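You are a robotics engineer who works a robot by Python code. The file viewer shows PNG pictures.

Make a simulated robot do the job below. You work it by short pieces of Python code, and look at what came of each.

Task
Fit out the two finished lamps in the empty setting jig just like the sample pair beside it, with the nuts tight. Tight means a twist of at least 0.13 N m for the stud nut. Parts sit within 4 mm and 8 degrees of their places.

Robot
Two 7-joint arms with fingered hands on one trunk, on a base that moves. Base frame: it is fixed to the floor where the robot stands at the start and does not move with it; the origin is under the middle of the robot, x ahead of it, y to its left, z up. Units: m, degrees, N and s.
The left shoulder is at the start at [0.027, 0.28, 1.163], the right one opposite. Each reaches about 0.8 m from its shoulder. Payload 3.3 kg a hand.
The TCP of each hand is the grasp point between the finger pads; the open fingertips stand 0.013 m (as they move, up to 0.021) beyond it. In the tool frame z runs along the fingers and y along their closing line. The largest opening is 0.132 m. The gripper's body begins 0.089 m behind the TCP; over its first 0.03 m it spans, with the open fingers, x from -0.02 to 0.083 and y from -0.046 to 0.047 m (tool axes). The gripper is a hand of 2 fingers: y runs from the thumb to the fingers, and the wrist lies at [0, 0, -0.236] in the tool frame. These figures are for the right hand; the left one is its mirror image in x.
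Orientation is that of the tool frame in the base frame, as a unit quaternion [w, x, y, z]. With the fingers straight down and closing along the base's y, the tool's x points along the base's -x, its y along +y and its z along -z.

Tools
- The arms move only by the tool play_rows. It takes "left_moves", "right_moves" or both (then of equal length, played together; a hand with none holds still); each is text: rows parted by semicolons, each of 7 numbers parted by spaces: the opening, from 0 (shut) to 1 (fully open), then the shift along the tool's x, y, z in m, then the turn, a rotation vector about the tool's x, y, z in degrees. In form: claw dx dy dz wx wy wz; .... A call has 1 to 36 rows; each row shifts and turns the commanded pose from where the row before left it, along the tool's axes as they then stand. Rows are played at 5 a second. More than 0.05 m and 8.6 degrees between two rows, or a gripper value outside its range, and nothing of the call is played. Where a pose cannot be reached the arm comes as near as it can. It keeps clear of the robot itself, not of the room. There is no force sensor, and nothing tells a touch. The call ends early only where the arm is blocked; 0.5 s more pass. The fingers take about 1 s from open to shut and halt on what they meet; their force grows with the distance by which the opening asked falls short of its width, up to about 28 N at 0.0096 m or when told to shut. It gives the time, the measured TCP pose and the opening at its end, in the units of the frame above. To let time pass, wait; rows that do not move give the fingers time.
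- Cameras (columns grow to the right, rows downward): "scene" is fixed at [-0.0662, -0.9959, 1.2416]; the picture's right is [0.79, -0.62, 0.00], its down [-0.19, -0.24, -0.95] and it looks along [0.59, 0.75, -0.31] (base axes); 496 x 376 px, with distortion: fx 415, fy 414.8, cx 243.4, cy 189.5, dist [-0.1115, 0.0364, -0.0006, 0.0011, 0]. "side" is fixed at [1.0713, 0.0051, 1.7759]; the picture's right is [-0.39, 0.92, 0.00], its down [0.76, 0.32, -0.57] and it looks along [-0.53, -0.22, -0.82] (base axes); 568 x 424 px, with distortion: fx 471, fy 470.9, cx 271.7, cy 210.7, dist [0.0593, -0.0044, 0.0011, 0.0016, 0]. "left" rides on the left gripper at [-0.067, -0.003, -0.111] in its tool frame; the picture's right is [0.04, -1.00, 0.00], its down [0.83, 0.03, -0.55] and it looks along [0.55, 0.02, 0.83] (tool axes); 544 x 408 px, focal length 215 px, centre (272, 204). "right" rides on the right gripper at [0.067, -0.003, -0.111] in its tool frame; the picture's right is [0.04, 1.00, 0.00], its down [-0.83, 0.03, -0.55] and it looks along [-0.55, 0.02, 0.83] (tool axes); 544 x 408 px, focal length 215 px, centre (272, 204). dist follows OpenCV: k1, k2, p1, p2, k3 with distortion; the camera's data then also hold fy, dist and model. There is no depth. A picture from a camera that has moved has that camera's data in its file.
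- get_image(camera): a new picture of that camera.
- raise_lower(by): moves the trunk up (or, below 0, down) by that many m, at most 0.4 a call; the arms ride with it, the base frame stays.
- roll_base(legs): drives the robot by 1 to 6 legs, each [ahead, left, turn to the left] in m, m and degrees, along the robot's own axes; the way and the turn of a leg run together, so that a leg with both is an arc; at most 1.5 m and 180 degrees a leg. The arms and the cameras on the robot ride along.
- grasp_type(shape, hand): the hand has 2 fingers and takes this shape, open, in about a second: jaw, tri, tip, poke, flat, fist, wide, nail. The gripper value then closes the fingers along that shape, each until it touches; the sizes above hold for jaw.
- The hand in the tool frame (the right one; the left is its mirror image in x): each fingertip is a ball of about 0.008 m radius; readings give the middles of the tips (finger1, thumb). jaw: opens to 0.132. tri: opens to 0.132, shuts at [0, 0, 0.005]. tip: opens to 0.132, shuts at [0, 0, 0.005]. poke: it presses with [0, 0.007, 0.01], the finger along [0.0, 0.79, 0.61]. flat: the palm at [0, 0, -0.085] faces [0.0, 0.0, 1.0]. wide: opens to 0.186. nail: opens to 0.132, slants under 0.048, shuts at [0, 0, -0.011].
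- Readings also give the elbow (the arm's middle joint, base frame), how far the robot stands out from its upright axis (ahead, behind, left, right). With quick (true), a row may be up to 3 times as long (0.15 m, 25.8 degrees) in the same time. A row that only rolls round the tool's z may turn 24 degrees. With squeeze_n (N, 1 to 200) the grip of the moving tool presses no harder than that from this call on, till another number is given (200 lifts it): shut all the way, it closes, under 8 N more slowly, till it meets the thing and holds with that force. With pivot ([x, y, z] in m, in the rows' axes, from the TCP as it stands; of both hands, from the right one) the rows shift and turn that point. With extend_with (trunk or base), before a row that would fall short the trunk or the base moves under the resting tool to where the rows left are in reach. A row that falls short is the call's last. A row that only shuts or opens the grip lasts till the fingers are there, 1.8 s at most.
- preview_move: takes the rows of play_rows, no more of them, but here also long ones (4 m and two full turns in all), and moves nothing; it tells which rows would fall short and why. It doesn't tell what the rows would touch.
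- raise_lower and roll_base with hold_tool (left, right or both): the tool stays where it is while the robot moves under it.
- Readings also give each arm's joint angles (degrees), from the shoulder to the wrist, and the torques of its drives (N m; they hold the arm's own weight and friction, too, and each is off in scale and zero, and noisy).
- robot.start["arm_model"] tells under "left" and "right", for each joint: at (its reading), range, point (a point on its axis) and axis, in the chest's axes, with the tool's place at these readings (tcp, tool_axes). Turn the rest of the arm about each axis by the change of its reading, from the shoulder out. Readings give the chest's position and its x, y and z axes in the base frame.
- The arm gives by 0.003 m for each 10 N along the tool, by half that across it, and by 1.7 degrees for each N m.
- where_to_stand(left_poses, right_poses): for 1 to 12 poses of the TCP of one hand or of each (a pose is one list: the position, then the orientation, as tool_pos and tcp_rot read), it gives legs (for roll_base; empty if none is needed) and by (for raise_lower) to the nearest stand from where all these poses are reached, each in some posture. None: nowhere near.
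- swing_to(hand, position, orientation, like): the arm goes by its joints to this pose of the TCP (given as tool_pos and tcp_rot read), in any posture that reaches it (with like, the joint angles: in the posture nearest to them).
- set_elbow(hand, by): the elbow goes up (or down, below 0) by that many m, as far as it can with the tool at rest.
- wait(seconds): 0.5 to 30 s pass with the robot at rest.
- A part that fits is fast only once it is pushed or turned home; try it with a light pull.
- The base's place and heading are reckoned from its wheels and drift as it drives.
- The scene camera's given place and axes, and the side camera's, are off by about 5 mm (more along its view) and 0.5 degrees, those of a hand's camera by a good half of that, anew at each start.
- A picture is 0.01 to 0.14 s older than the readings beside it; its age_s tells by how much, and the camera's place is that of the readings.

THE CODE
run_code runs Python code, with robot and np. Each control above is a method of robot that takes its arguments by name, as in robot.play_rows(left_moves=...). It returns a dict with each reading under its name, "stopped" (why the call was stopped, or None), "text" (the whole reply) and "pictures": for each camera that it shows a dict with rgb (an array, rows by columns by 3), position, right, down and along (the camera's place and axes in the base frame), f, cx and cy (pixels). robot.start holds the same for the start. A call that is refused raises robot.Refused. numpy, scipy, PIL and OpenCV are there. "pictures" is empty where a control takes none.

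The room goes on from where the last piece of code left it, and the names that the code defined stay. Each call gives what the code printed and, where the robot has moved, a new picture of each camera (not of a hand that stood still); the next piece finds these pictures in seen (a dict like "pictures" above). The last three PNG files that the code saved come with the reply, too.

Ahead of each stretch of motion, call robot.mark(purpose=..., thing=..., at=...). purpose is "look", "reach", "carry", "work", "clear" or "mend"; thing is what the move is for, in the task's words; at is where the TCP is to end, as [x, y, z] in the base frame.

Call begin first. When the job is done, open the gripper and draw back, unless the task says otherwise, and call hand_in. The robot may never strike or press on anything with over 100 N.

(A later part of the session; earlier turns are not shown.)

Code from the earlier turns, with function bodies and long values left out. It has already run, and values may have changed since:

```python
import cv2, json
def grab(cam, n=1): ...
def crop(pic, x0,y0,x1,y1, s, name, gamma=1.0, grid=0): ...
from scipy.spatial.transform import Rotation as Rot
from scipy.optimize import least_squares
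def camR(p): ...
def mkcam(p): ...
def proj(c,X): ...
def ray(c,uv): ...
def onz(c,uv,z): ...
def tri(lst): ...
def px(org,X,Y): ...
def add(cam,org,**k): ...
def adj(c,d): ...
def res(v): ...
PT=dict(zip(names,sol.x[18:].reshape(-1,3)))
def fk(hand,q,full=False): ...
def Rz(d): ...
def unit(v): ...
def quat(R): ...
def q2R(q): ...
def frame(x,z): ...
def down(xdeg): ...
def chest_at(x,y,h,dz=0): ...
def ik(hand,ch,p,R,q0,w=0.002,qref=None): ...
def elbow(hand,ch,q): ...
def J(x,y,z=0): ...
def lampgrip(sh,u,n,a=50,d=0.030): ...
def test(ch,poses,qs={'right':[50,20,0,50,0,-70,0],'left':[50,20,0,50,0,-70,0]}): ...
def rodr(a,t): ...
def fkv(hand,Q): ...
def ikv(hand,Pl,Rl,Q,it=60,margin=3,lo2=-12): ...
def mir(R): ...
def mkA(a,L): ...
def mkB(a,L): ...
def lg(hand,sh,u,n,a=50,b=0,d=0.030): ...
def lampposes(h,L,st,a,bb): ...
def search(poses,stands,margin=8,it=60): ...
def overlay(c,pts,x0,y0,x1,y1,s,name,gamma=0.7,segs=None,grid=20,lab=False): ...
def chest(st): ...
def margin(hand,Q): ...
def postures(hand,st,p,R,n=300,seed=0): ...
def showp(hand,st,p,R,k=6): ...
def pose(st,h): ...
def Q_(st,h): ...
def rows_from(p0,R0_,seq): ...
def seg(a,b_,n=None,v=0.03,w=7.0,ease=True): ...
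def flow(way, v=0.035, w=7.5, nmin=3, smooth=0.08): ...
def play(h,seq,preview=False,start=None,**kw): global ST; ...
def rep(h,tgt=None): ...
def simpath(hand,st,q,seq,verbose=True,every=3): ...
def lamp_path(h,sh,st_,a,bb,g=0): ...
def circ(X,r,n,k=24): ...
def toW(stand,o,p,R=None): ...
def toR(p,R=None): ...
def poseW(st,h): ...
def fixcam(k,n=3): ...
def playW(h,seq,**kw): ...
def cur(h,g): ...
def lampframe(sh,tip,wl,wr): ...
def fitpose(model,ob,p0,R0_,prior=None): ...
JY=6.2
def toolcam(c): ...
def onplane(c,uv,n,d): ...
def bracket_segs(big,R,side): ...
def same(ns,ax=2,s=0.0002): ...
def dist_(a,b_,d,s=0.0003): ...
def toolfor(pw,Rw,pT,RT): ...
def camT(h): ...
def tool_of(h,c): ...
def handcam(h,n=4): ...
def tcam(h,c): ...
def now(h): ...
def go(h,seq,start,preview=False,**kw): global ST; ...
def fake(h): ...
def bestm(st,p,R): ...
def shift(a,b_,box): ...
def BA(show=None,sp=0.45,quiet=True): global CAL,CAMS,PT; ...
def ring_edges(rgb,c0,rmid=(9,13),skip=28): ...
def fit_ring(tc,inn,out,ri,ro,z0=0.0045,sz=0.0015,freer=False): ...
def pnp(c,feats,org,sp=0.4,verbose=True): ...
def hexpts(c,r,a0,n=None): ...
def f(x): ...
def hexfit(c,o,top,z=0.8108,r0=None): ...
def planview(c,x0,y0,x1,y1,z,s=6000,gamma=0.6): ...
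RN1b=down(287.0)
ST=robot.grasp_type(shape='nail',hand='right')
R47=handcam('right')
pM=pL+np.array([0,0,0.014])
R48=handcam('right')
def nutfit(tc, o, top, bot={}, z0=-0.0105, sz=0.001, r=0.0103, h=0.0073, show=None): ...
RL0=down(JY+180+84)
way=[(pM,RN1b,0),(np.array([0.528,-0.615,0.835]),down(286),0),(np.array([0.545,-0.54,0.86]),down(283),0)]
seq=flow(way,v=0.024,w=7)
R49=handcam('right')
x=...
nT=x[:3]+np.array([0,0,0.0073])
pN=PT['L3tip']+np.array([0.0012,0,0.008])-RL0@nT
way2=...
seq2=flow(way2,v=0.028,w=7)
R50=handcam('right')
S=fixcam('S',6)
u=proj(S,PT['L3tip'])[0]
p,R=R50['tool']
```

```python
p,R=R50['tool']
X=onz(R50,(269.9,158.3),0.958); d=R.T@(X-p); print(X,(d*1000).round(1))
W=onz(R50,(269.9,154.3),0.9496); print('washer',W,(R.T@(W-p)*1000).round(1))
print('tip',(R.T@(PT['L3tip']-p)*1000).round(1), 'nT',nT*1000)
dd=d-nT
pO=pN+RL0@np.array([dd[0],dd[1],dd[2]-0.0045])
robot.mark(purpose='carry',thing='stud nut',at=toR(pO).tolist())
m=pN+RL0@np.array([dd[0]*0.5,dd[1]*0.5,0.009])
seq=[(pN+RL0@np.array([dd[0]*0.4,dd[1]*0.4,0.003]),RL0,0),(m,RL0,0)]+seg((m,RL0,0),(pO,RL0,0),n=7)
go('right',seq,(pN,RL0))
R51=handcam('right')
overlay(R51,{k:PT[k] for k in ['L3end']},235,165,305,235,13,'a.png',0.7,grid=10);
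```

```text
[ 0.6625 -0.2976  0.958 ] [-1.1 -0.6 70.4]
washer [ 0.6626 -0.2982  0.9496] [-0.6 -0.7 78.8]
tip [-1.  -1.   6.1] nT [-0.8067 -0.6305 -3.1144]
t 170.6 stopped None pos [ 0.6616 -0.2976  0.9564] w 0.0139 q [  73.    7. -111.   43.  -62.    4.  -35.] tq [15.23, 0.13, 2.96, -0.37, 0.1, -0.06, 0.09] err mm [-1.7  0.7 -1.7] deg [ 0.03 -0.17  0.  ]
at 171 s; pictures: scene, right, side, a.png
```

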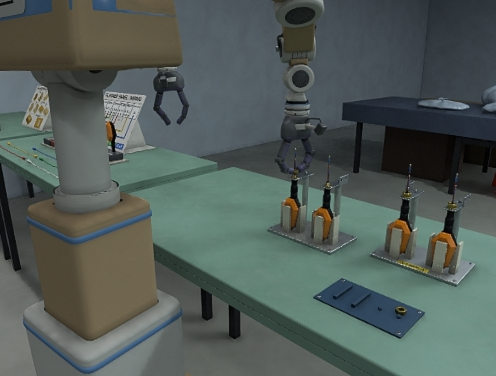

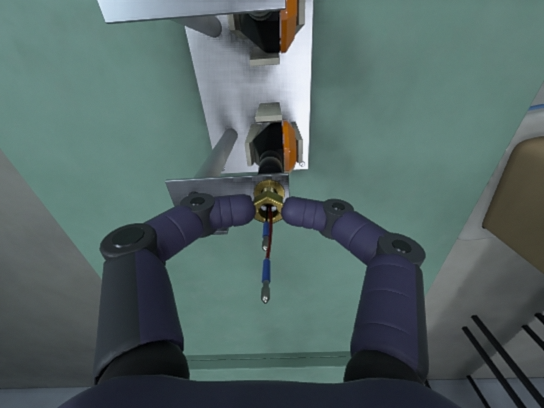

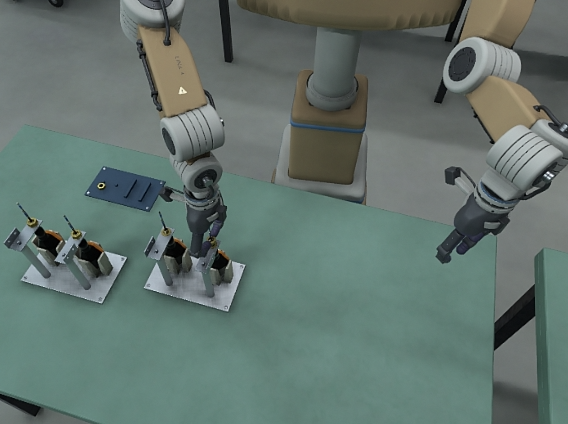

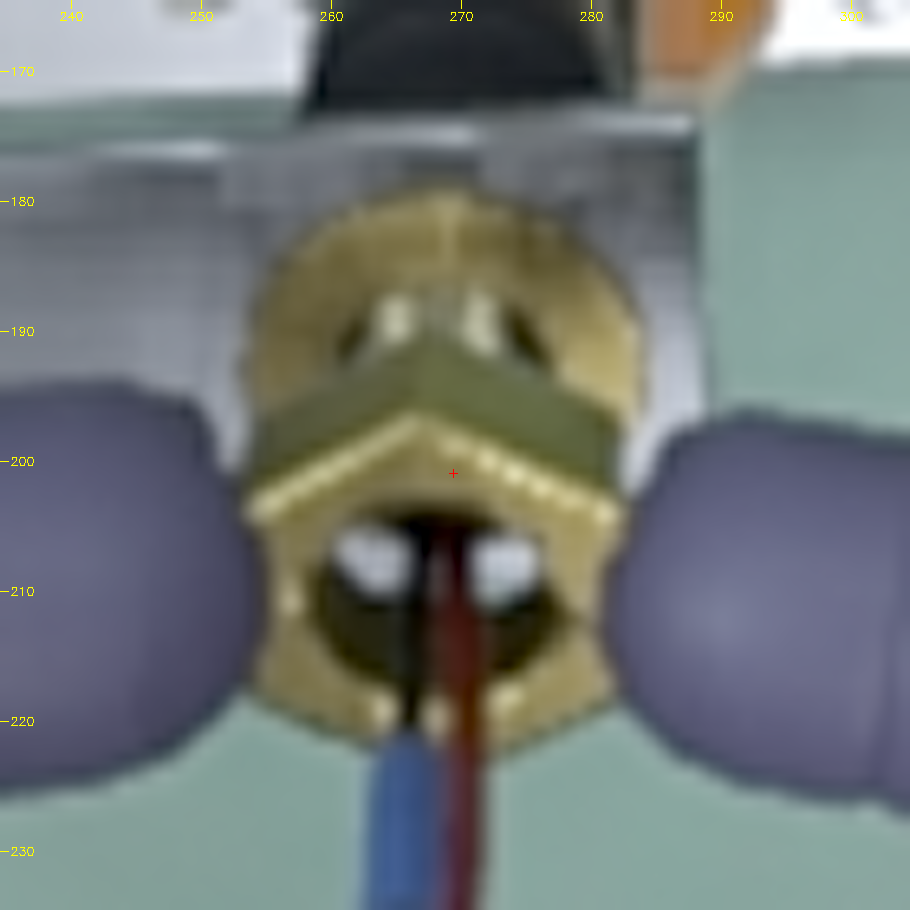

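```python
tc=tcam('right',R51); o=(235,165,13)
P=[px(o,*u) for u in [(243,370),(250,310),(280,255),(330,215),(390,193),(450,187),(510,195),(570,225),(615,270),(643,330),(648,385)]]
def circfit(tc,P,r,z0,sz):
    D=np.array([ray(tc,u) for u in P])
    def f(x):
        X=tc['pos']+D*((x[2]-tc['pos'][2])/D[:,2])[:,None]
        return np.r_[(np.linalg.norm(X[:,:2]-x[:2],axis=1)-r)/0.0002,(x[2]-z0)/sz]
    s=least_squares(f,[0,0,z0],x_scale=[.001]*3); return s.x*1000,np.abs(s.fun).max()
p,R=R51['tool']; print('model z washer',(p[2]-0.9496)*1000,'stud end',(p[2]-0.958)*1000)
for sz in (0.0001,0.001,0.01): print(circfit(tc,P,0.01,p[2]-0.9496,sz))
# stud end: far edge seen through the nut at row 205.3
for z in (-0.0016,0,0.0015):
    r_=ray(tc,(268.6,205.5)); t=(z-tc['pos'][2])/r_[2]; print(z,(tc['pos']+t*r_)*1000)
S=fixcam('S',6); u=proj(S,PT['L3end'])[0]
overlay(S,{'e':PT['L3end'],'w':p+R@nT},int(u[0])-25,int(u[1])-20,int(u[0])+25,int(u[1])+20,18,'b.png',0.6);
```

```text
model z washer 6.831415923406303 stud end -1.5685840765936598
(array([ 0.5025, -0.4513,  6.8492]), np.float64(1.7301244005212857))
(array([-0.0513, -0.441 ,  7.992 ]), np.float64(1.234811528878811))
(array([-1.0013, -0.4234,  9.9475]), np.float64(0.46399607465875264))
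-0.0016 [-2.6302 -0.576  -1.6   ]
0 [-3.7012 -0.5631  0.    ]
0.0015 [-4.7053 -0.551   1.5   ]
at 171 s; pictures: b.png
```

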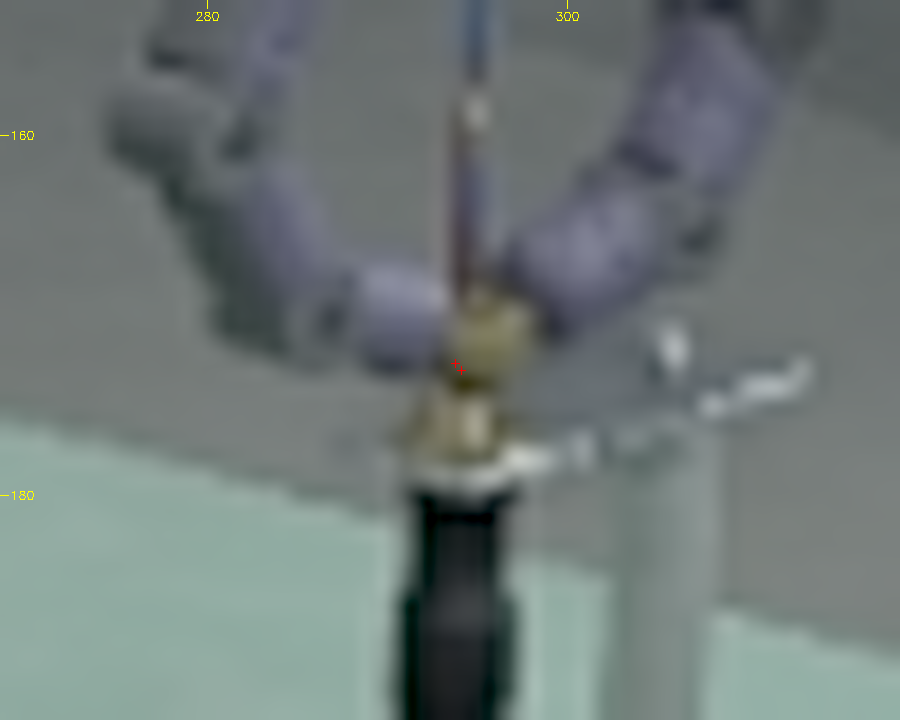

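```python
dxy=RL0@np.array([0.0006,0.0001,0])
pP=pO+dxy+np.array([0,0,-0.0050])
robot.mark(purpose='carry',thing='stud nut',at=toR(pP).tolist())
go('right',[(pO+dxy+np.array([0,0,-z]),RL0,0) for z in (0.001,0.0025,0.004,0.005)],(pO,RL0))
print(ST['right_fingertips'])
R52=handcam('right')
crop(R52,235,165,305,235,13,'a.png',0.7,10)
S=fixcam('S',6); u=proj(S,PT['L3end'])[0]
crop(S,int(u[0])-25,int(u[1])-20,int(u[0])+25,int(u[1])+20,18,'b.png',0.6,10);
```

```text
t 171.5 stopped None pos [ 0.6625 -0.2993  0.9528] w 0.0138 q [  73.    6. -111.   42.  -62.    4.  -35.] tq [14.47, -0.34, 2.66, -0.66, 0.12, -0.04, 0.07] err mm [-0.7 -0.5 -0.3] deg [-0.06 -0.09 -0.05]
[[-0.0001, 0.014, -0.0105], [-0.0007, -0.0161, -0.0123]]
at 172 s; pictures: scene, right, side, a.png, b.png
```

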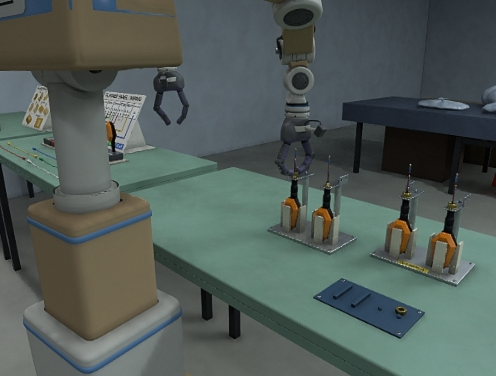

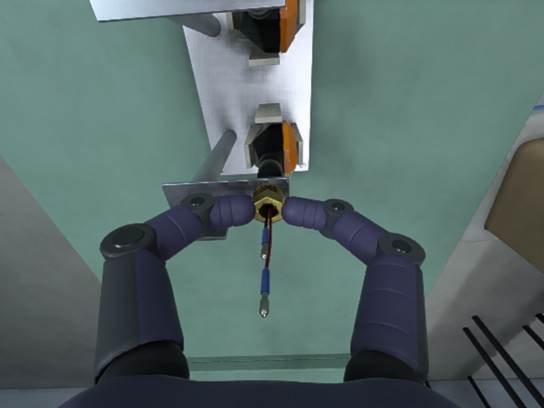

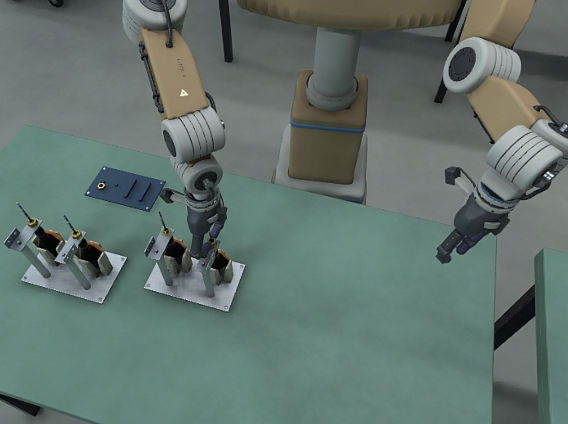

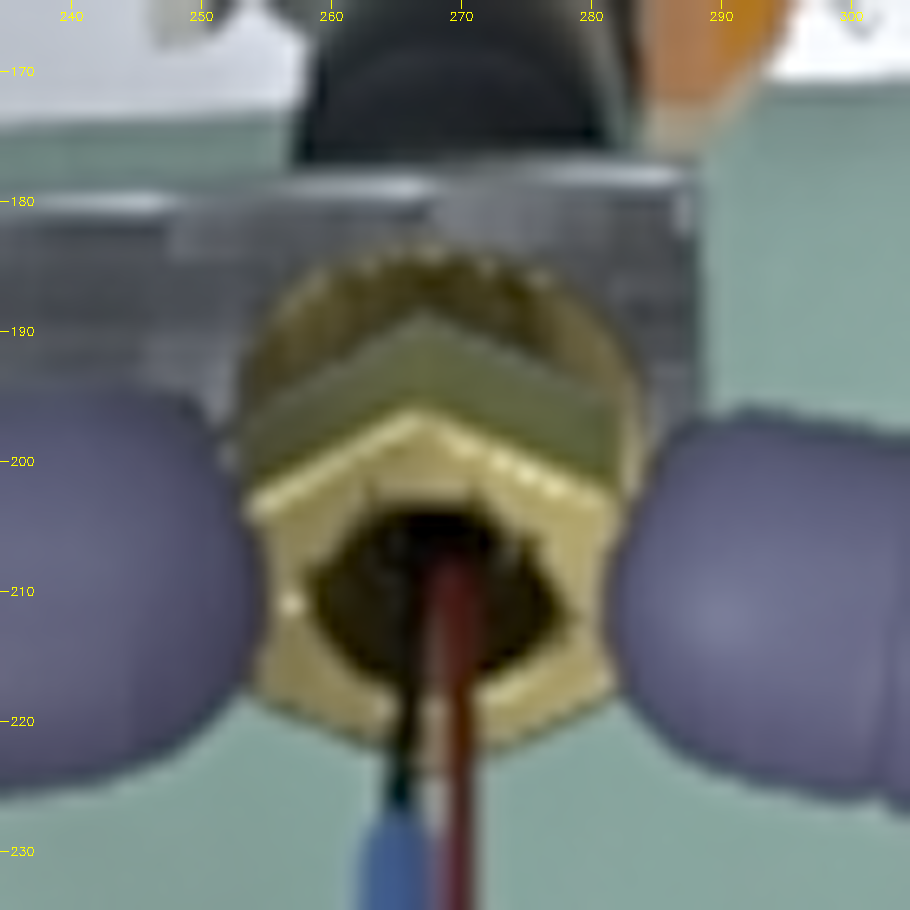

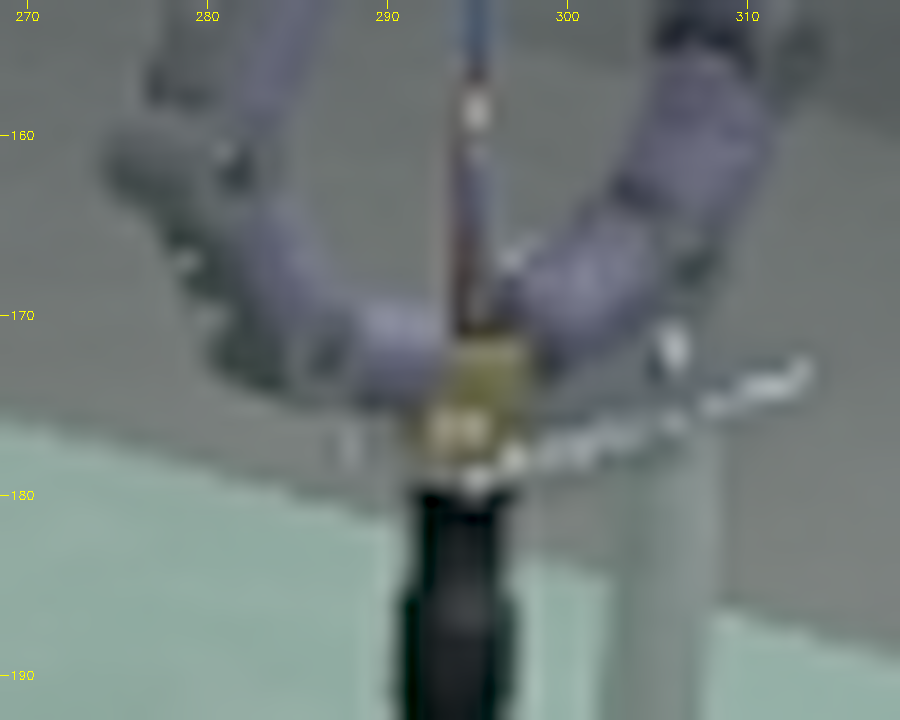

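```python
tc=tcam('right',R52); o=(235,165,13)
P2=[px(o,*u) for u in [(236,420),(240,365),(270,305),(330,260),(380,245),(430,238),(490,248),(550,273),(605,318),(636,370),(643,430)]]
for z0 in (0.0025,0.0035,0.0045,0.0055): print(circfit(tc,P2,0.01,z0,0.0001))
print(circfit(tc,P2,0.01,0.0035,0.01))
x,(T,B)=nutfit(tc,o,{0:(415,405),1:(625,500),2:(617,692),4:(245,695),5:(245,503)},{0:(425,308),1:(615,400),5:(243,415)},r=0.0098)
x0_,_=nutfit(tcam('right',R51),o,{0:(413,412),1:(622,505),2:(620,692),4:(245,697),5:(245,505)},{0:(422,328),1:(617,415),5:(245,432)},r=0.0098)
x00,_=nutfit(tcam('right',R47),(225,175,11),{0:(478,234),1:(662,310),2:(662,470),3:(515,570),4:(342,500),5:(330,325)},{0:(484,168),1:(655,235),5:(332,262)},r=0.0098)
# hand shift from the static background
def track(a,b,box):
    x0,y0,x1,y1=box; A=np.asarray(a['rgb'],np.float32).mean(2); Bm=np.asarray(b['rgb'],np.float32).mean(2)
    t=cv2.resize(A[y0:y1,x0:x1],None,fx=6,fy=6,interpolation=cv2.INTER_CUBIC); m=8
    X0,Y0=max(0,x0-m),max(0,y0-m)
    s_=cv2.resize(Bm[Y0:y1+m,X0:x1+m],None,fx=6,fy=6,interpolation=cv2.INTER_CUBIC)
    r=cv2.matchTemplate(s_,t,cv2.TM_CCOEFF_NORMED); j=np.unravel_index(r.argmax(),r.shape)
    return np.array([X0+j[1]/6-x0,Y0+j[0]/6-y0]),r.max()
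boxes={'jigcorner':((296,157,314,175),0.804),'Lfrontwall':((292,125,308,150),0.87),'Lsidewall':((255,100,285,124),0.87),'brR':((98,10,118,28),0.948),'Rwall':((248,50,282,68),0.85),'brLcorner':((160,174,178,192),0.948),'Ltip':((258,284,274,306),1.02)}
for k,(b_,z) in boxes.items():
    d_,sc=track(R51,R52,b_); c_=np.array([(b_[0]+b_[2])/2,(b_[1]+b_[3])/2]); X=onz(R51,c_,z)
    c2=dict(R51); c2['pos']=R51['pos']+(pP-pO); print(k,d_.round(2),round(sc,2),'expected',(proj(c2,X)[0]-c_).round(2))
```

```text
(array([ 0.0066, -0.7432,  2.5269]), np.float64(3.1228155811581244))
(array([-0.4982, -0.7391,  3.5222]), np.float64(2.7206576081918556))
(array([-1.0035, -0.7351,  4.5173]), np.float64(2.3119883167676147))
(array([-1.5094, -0.731 ,  5.5122]), np.float64(1.8970989321465992))
(array([-2.5793, -0.7225,  7.611 ]), np.float64(1.002314805372481))
nut top [ -0.25  -0.87 -10.54] tilt [-0.6 -0. ] yaw -4.1 r 9.63 rms 1.32
nut top [ -0.94  -0.87 -10.11] tilt [-1.4 -2. ] yaw -4.7 r 9.59 rms 1.07
nut top [ -0.67   0.45 -10.7 ] tilt [-0.4 -4.2] yaw -7.1 r 9.81 rms 1.05
jigcorner [0.33 1.83] 0.98 expected [0.34 2.  ]
Lfrontwall [0.17 1.  ] 1.0 expected [0.4  2.33]
Lsidewall [0.   1.33] 0.95 expected [-0.22  1.93]
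brR [-8.   -1.67] 0.99 expected [-7.73 -0.16]
Rwall [0. 0.] 0.99 expected [-0.34  0.8 ]
brLcorner [-3.67  3.83] 0.96 expected [-3.34  4.82]
Ltip [-0.17 -5.33] 0.61 expected [-0.77 14.77]
at 172 s; pictures: none, as the robot has not moved
```

```python
dxy=RL0@np.array([0.0005,0.0,0])
pQ=pP+dxy+np.array([0,0,-0.002])
robot.mark(purpose='work',thing='stud nut',at=toR(pQ).tolist())
go('right',[(pP+dxy+np.array([0,0,-z]),RL0,0) for z in (0.001,0.002)],(pP,RL0))
print(ST['right_fingertips'])
R53=handcam('right')
crop(R53,235,165,305,235,13,'a.png',0.7,10)
boxes={'jigcorner':((296,159,314,177),0.804),'Lsidewall':((255,101,285,125),0.87),'brR':((90,8,110,26),0.948),'Rwall':((248,50,282,68),0.85),'brLcorner':((156,178,174,196),0.948),'brLc2':((280,171,294,185),0.948),'flange':((195,228,232,244),0.968)}
for k,(b_,z) in boxes.items():
    d_,sc=track(R52,R53,b_); c_=np.array([(b_[0]+b_[2])/2,(b_[1]+b_[3])/2]); X=onz(R52,c_,z)
    c2=dict(R52); c2['pos']=R52['pos']+(pQ-pP); print(k,d_.round(2),round(sc,2),'expected',(proj(c2,X)[0]-c_).round(2))
print('nut',track(R52,R53,(256,192,280,222)))
```

```text
t 172.3 stopped None pos [ 0.663  -0.2997  0.951 ] w 0.0139 q [  72.    6. -111.   42.  -61.    4.  -36.] tq [13.7, -0.49, 1.84, -0.83, -0.12, 0.01, 0.0] err mm [-0.2 -0.4 -0.1] deg [ 0.05 -0.22 -0.1 ]
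[[-0.0001, 0.014, -0.0105], [-0.0007, -0.0161, -0.0123]]
jigcorner [0.33 1.  ] 0.98 expected [0.15 1.  ]
Lsidewall [0. 1.] 0.97 expected [-0.05  1.12]
brR [-2.17  1.  ] 1.0 expected [-2.89  0.76]
Rwall [0.   0.83] 0.99 expected [-0.09  0.71]
brLcorner [-0.83  2.  ] 1.0 expected [-1.21  2.36]
brLc2 [0.17 1.17] 0.9 expected [0.12 2.33]
flange [0. 2.] 0.97 expected [-0.71  3.02]
nut (array([0.    , 1.3333]), np.float32(0.97803533))
at 172 s; pictures: scene, side, a.png
```

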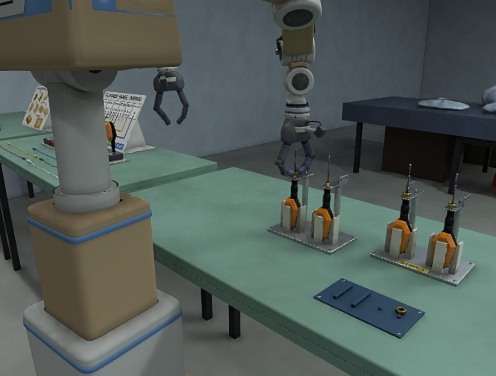

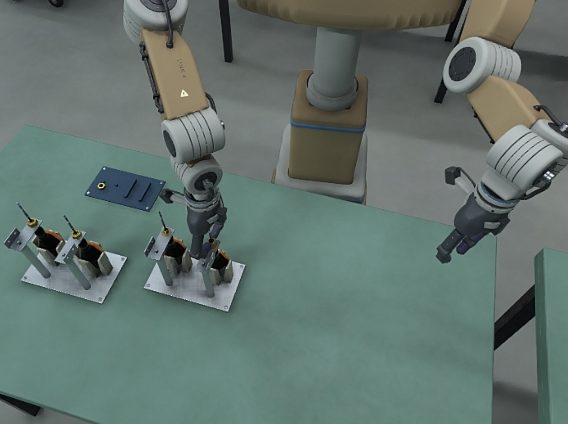

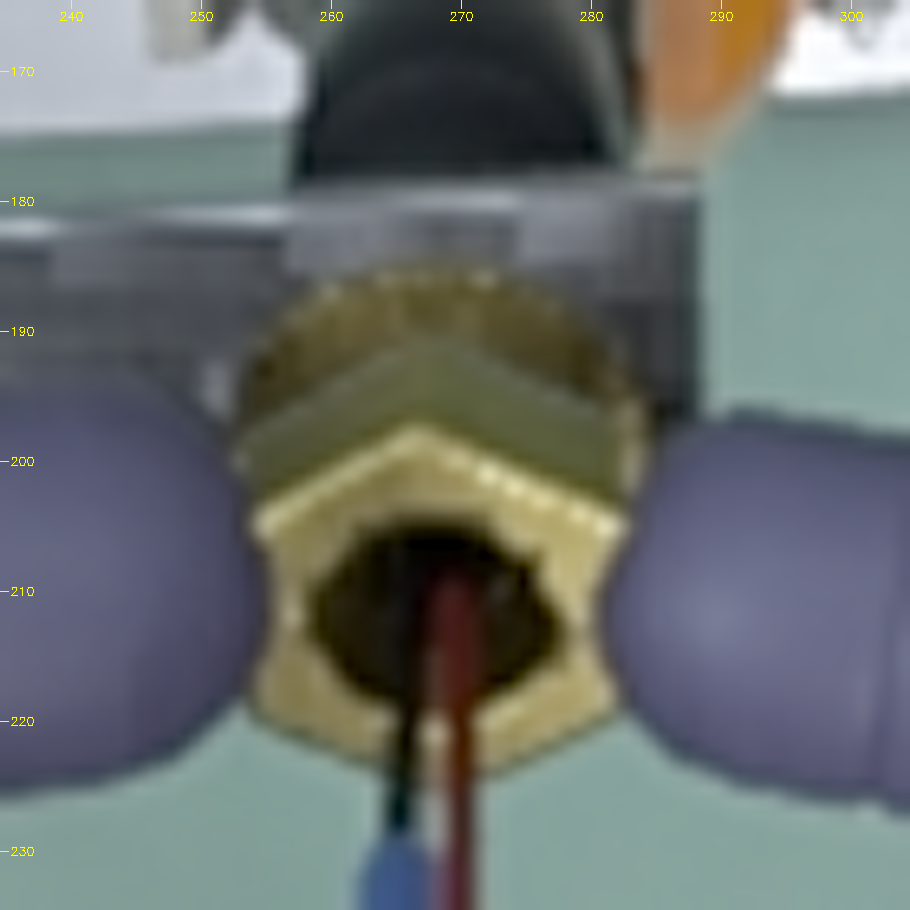

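```python
PV=np.array([-0.0004,-0.0008,0.0])
def rollpose(p,R,deg,dz=0):
    R2=R@Rot.from_rotvec([0,0,np.radians(deg)]).as_matrix()
    return p+R@PV-R2@PV+np.array([0,0,-dz]),R2
n=16; wts=np.ones(n); wts[0]=wts[-1]=0.5; T_=np.cumsum(wts)/wts.sum()
seq=[(*rollpose(pQ,RL0,120*t,0.0012*t),0) for t in T_]
robot.mark(purpose='work',thing='stud nut',at=toR(seq[-1][0]).tolist())
go('right',seq,(pQ,RL0),squeeze_n=8)
CUR=seq[-1][:2]
print(ST['right_fingertips'])
R54=handcam('right')
crop(R54,235,165,305,235,13,'a.png',0.7,10)
S=fixcam('S',6); u=proj(S,PT['L3end'])[0]
crop(S,int(u[0])-25,int(u[1])-20,int(u[0])+25,int(u[1])+20,18,'b.png',0.6,10);
```

```text
t 175.8 stopped None pos [ 0.6633 -0.2978  0.9508] w 0.0139 q [ 63.   5. -75.  28. -70. -22.  60.] tq [14.12, 0.65, 2.12, 1.26, 0.4, -0.3, 0.06] err mm [-0.8  0.2  0.8] deg [-0.03 -0.15  0.  ]
[[0.0004, 0.0139, -0.0114], [-0.0005, -0.0146, -0.0119]]
at 176 s; pictures: scene, right, side, a.png, b.png
```

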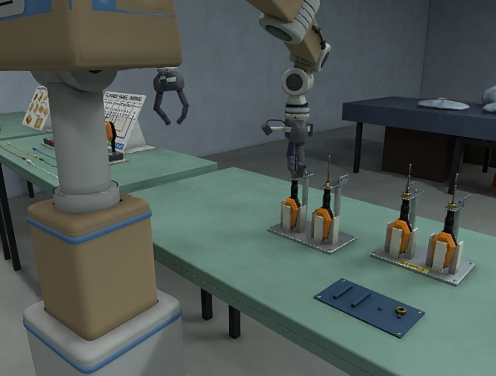

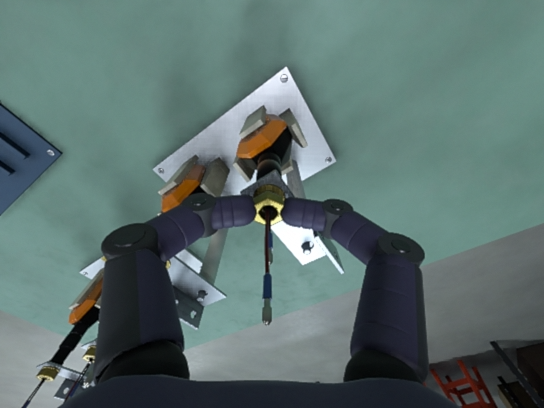

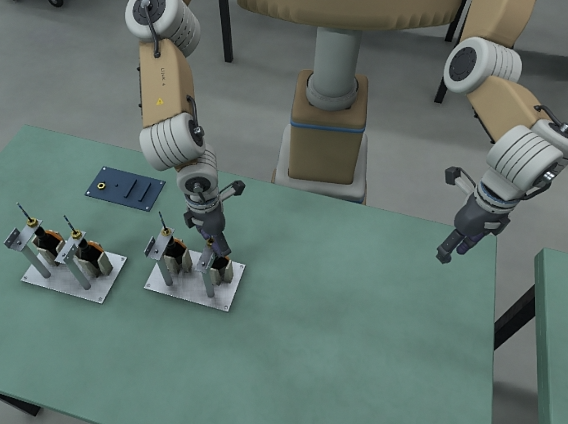

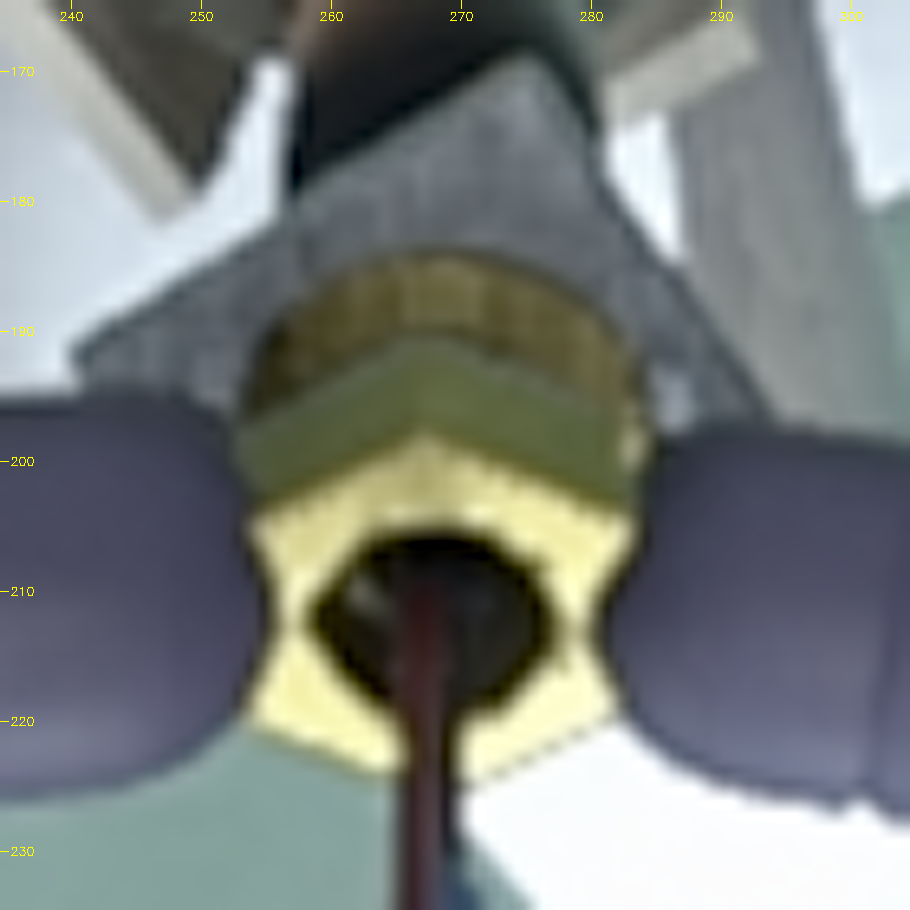

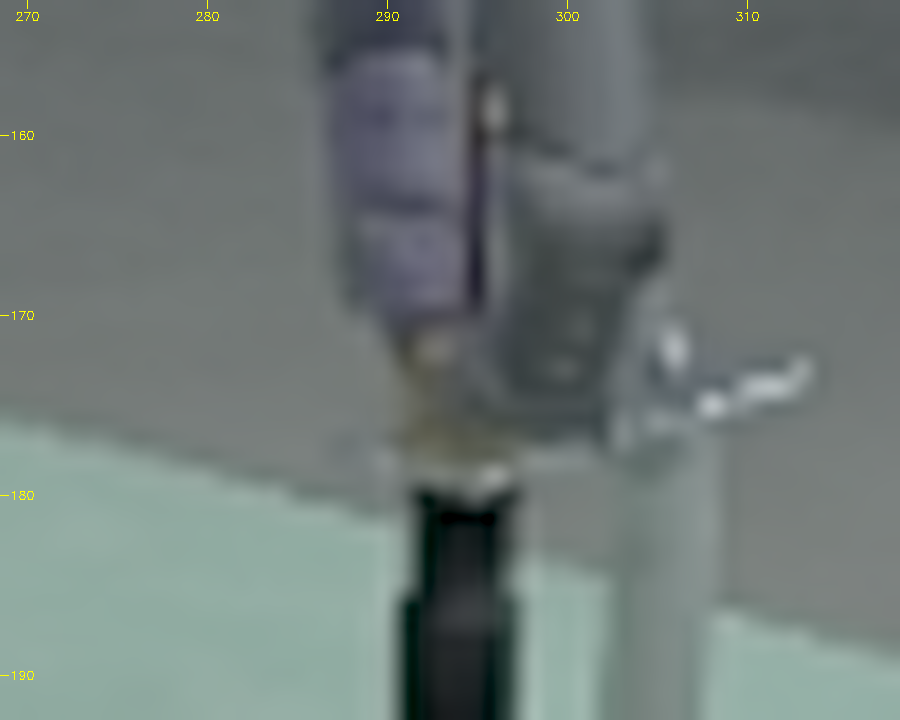

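```python
def roll_rows(g,degs): return '; '.join('%.3f 0 0 0 0 0 %.2f'%(g,d) for d in degs)
def report():
    p,R=now('right'); print('t %.1f stopped %s pos %s w %.4f q %s tq %s err mm %s deg %s'%(ST['time_s'],ST['stopped'],p,ST['right_width'],Q_(ST,'right').round(0),ST['right_joint torques'],((p-CUR[0])*1000).round(1),np.degrees(Rot.from_matrix(R@CUR[1].T).as_rotvec()).round(2)),'chest z',ST['chest position'][2])
txt=roll_rows(0.19,[0,-24,-24,-24,-24,-24])
robot.mark(purpose='work',thing='stud nut',at=toR(CUR[0]).tolist())
ST=robot.play_rows(right_moves=txt,pivot=PV.tolist())
CUR=rollpose(*CUR,-120); report()
R55=handcam('right')
crop(R55,235,165,305,235,13,'a.png',0.7,10)
S=fixcam('S',6); u=proj(S,PT['L3end'])[0]
crop(S,int(u[0])-25,int(u[1])-20,int(u[0])+25,int(u[1])+20,18,'b.png',0.6,10);
```

```text
t 178.1 stopped None pos [ 0.6613 -0.2997  0.9495] w 0.0238 q [  72.    6. -112.   41.  -61.    6.  -35.] tq [15.2, -0.05, 2.26, -0.36, 0.14, 0.07, 0.03] err mm [-1.9 -0.4 -0.4] deg [0.01 0.15 0.08] chest z 1.4489
at 178 s; pictures: scene, right, side, a.png, b.png
```

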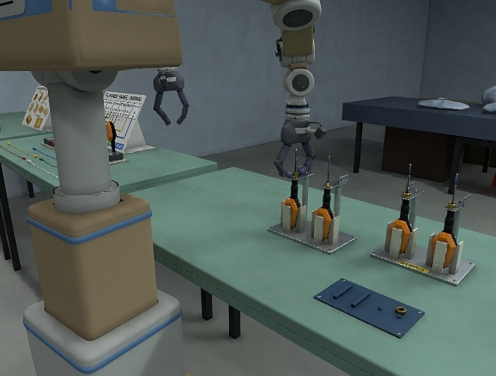

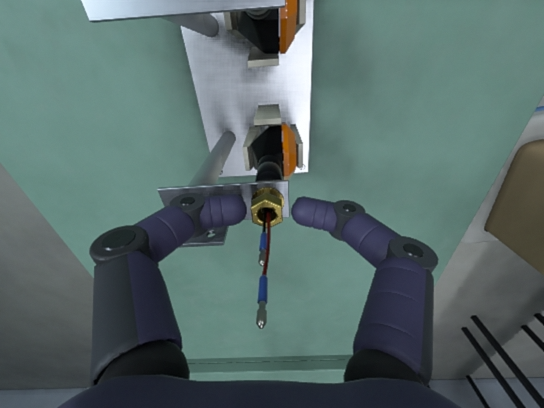

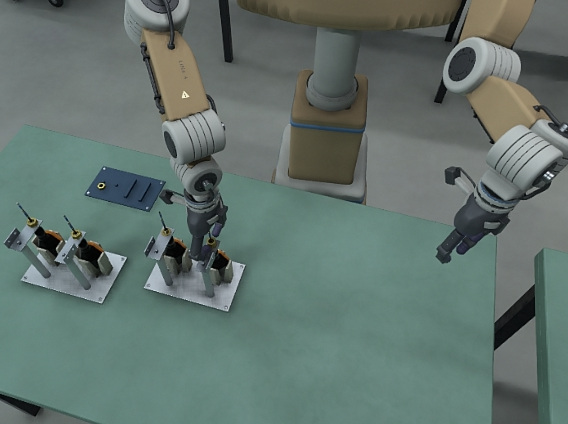

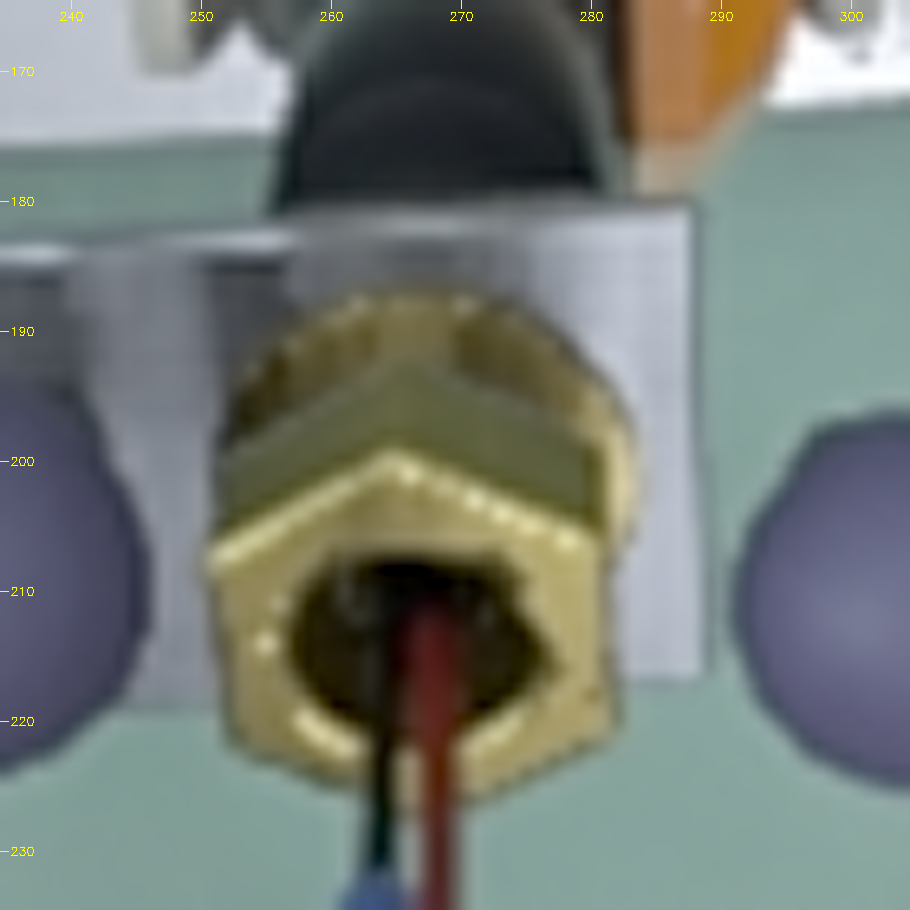

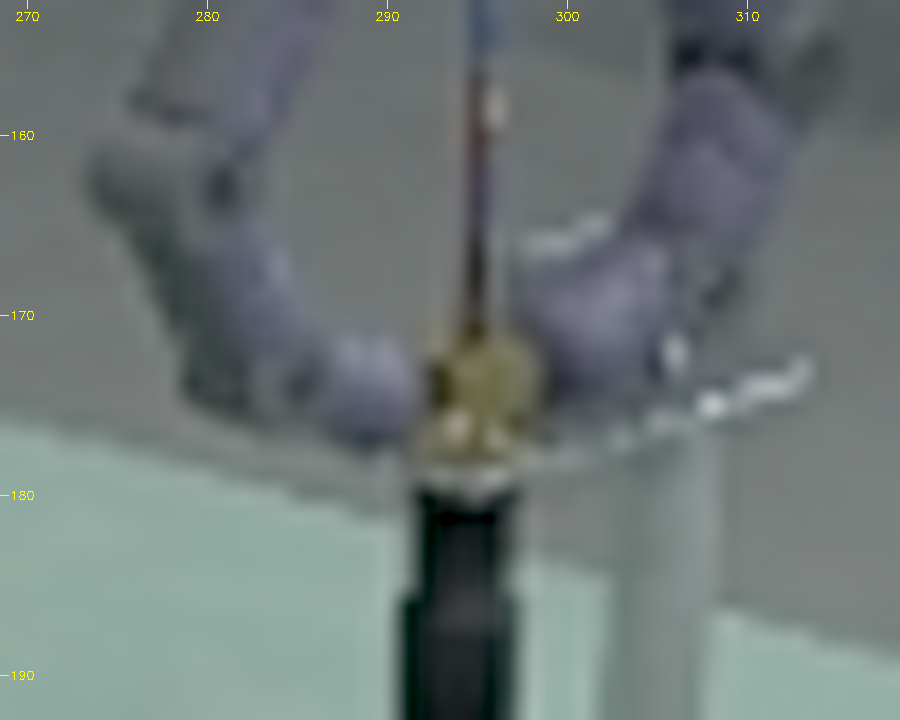

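```python
def stroke(press=0.0008,adv=0.0004,gopen=0.19,back=True,deg=120):
    r=['0 0 0 0 0 0 0','0 0 0 %.5f 0 0 8'%press]+['0 0 0 0 0 0 %.2f'%((deg-8)/5)]*5
    if back: r+=['%.3f 0 0 0 0 0 0'%gopen]+['%.3f 0 0 0 0 0 %.2f'%(gopen,-(deg-8)/5)]*5+['%.3f 0 0 %.5f 0 0 -8'%(gopen,adv-press)]
    return r
def strokes(n,press=0.0008,adv=0.0004,sq=8,**kw):
    global ST,CUR
    robot.mark(purpose='work',thing='stud nut',at=toR(CUR[0]+np.array([0,0,-adv*n])).tolist())
    ST=robot.play_rows(right_moves='; '.join(stroke(press,adv,**kw)*n),pivot=PV.tolist(),squeeze_n=sq)
    CUR=(CUR[0]+np.array([0,0,-adv*n]),CUR[1]); report()
def looknut(key='L3end'):
    c=handcam('right'); crop(c,235,165,305,235,13,'a.png',0.7,10)
    S=fixcam('S',8); u=proj(S,PT[key])[0]
    crop(S,int(u[0])-25,int(u[1])-20,int(u[0])+25,int(u[1])+20,18,'b.png',0.6,10); c['S']=S
    return c
strokes(2,adv=0.0002)
R56=looknut()
```

```text
t 187.3 stopped None pos [ 0.6618 -0.2999  0.949 ] w 0.0247 q [  72.    5. -113.   40.  -61.    6.  -36.] tq [14.76, -0.95, 2.72, -1.14, -0.06, -0.01, 0.06] err mm [-1.4 -0.6 -0.6] deg [-0.09  0.14  0.24] chest z 1.4498
at 187 s; pictures: scene, side, a.png, b.png
```

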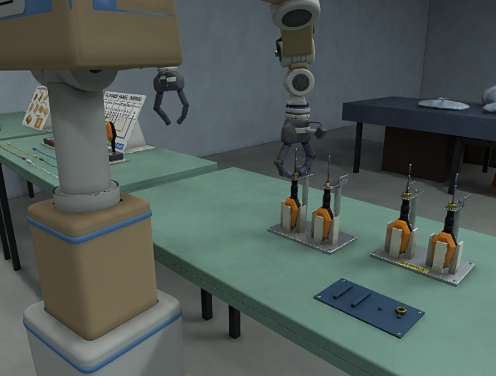

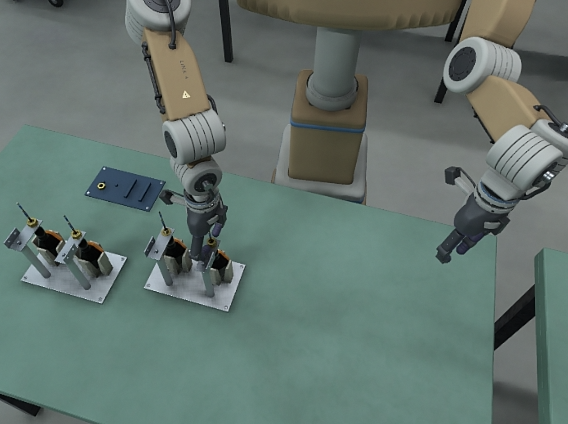

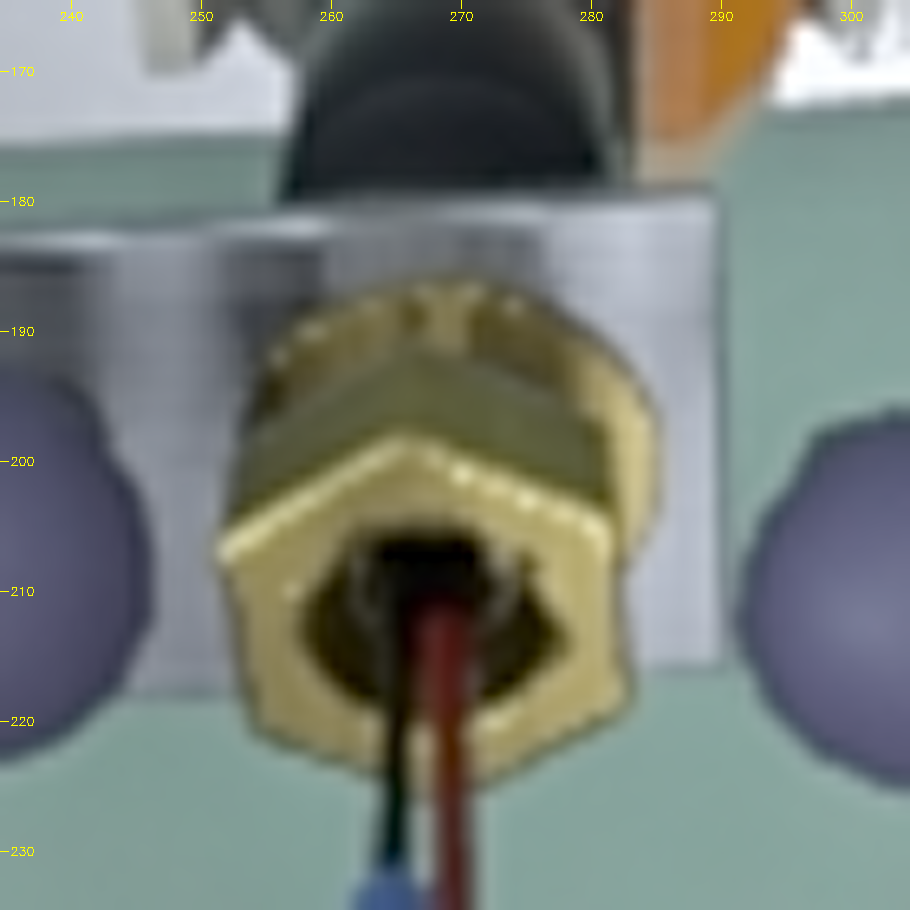

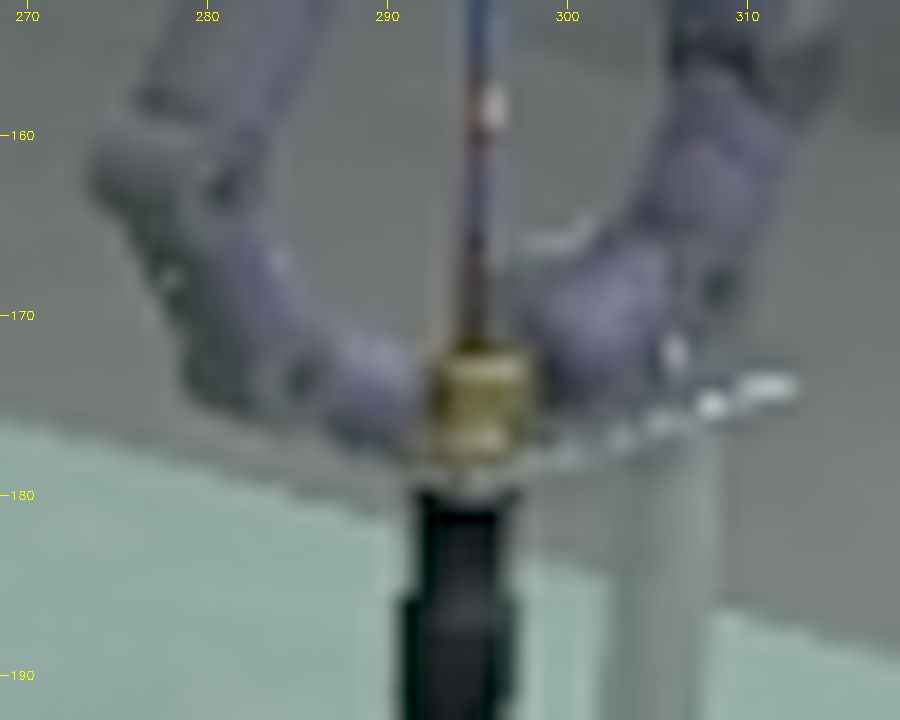

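```python
strokes(2,press=0.0005,adv=0.0003)
strokes(2,press=0.0004,adv=0.0003)
R57=looknut()
```

```text
t 197.0 stopped None pos [ 0.6603 -0.2995  0.9495] w 0.0244 q [  72.    5. -111.   40.  -62.    5.  -36.] tq [15.01, -0.24, 2.66, -0.46, 0.08, 0.04, 0.03] err mm [-2.9 -0.2  0.5] deg [-0.11  0.18 -0.34] chest z 1.4496
t 206.0 stopped None pos [ 0.6608 -0.3     0.9487] w 0.0256 q [  71.    5. -110.   39.  -62.    4.  -38.] tq [14.75, 0.13, 2.6, -0.37, 0.1, -0.08, 0.02] err mm [-2.4 -0.7  0.4] deg [-0.15  0.06 -0.01] chest z 1.4511
at 206 s; pictures: scene, side, a.png, b.png
```

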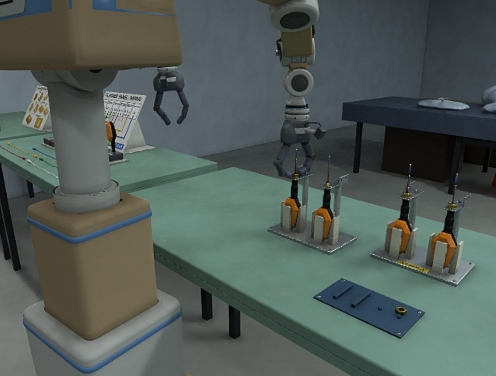

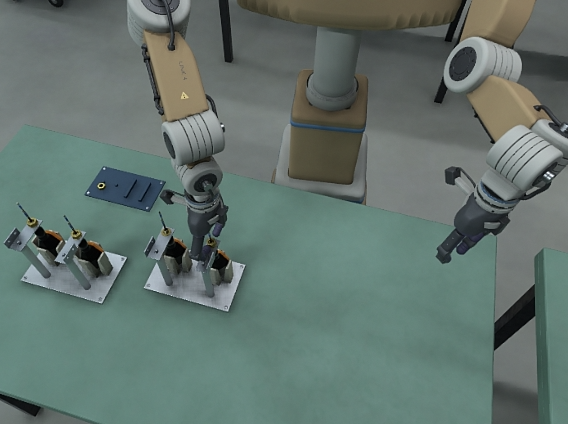

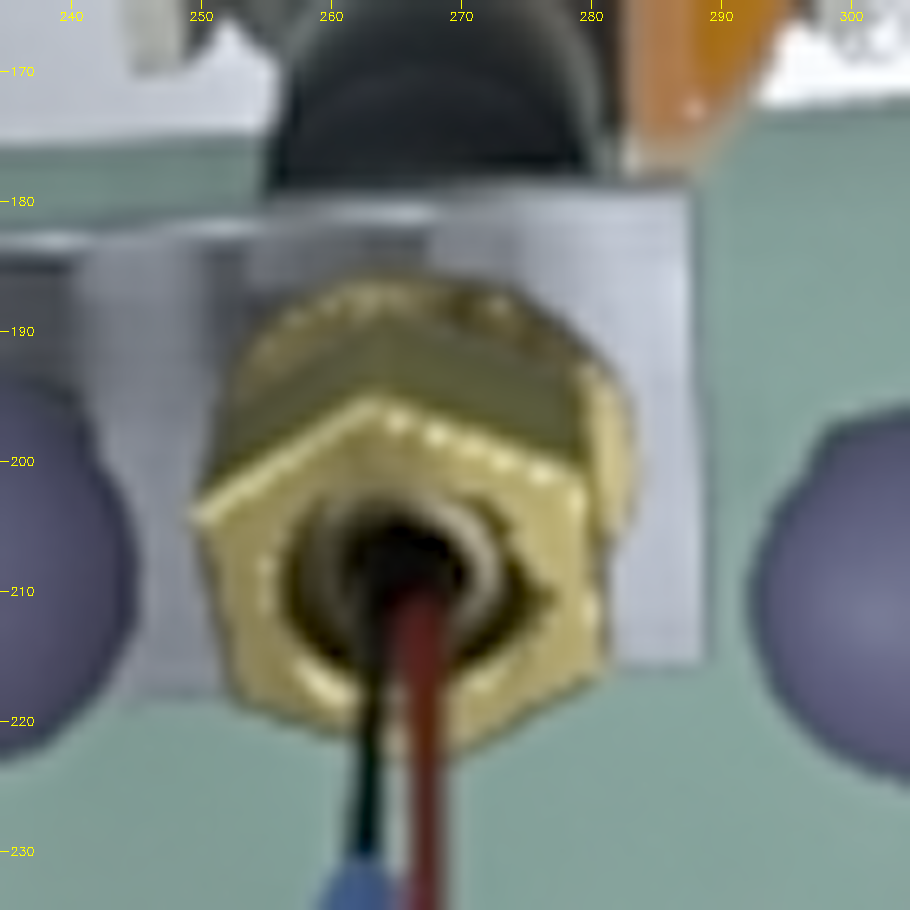

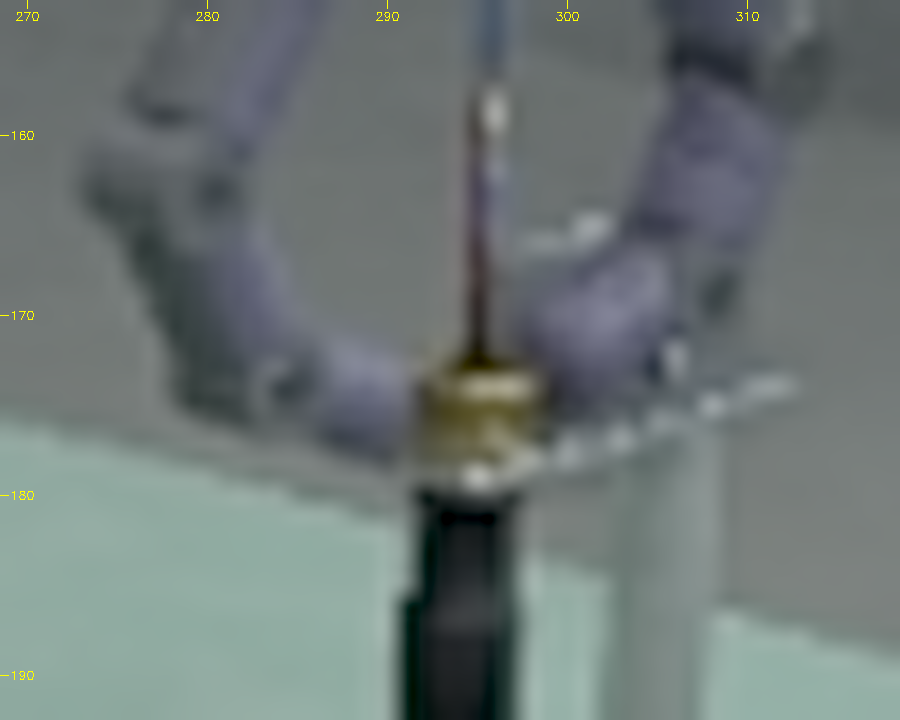

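```python
def shift_row(g,dw):
    global CUR
    d=CUR[1].T@np.array(dw); CUR=(CUR[0]+np.array(dw),CUR[1]); return '%.3f %.5f %.5f %.5f 0 0 0'%(g,*d)
rows=[shift_row(0.17,[0.001,0.0,-0.0012])]+stroke(0.0006,0.0006)+stroke(0.0005,0.0005,back=False)
CUR=rollpose(CUR[0]+np.array([0,0,-0.0011]),CUR[1],120)
robot.mark(purpose='work',thing='stud nut',at=toR(CUR[0]).tolist())
ST=robot.play_rows(right_moves='; '.join(rows),pivot=PV.tolist(),squeeze_n=8); report(); print(CUR[0],ST['right_fingertips'])
R58=looknut()
```

```text
t 213.3 stopped None pos [ 0.6648 -0.2982  0.9457] w 0.0143 q [ 63.   4. -75.  25. -69. -22.  58.] tq [14.82, -1.04, 2.01, 0.86, 0.51, -0.03, 0.0] err mm [-0.2 -0.2 -0.4] deg [-0.06 -0.14 -0.1 ] chest z 1.4511
[ 0.665  -0.298   0.9461] [[0.0, 0.0145, -0.0118], [0.0002, -0.0152, -0.0114]]
at 213 s; pictures: scene, right, side, a.png, b.png
```

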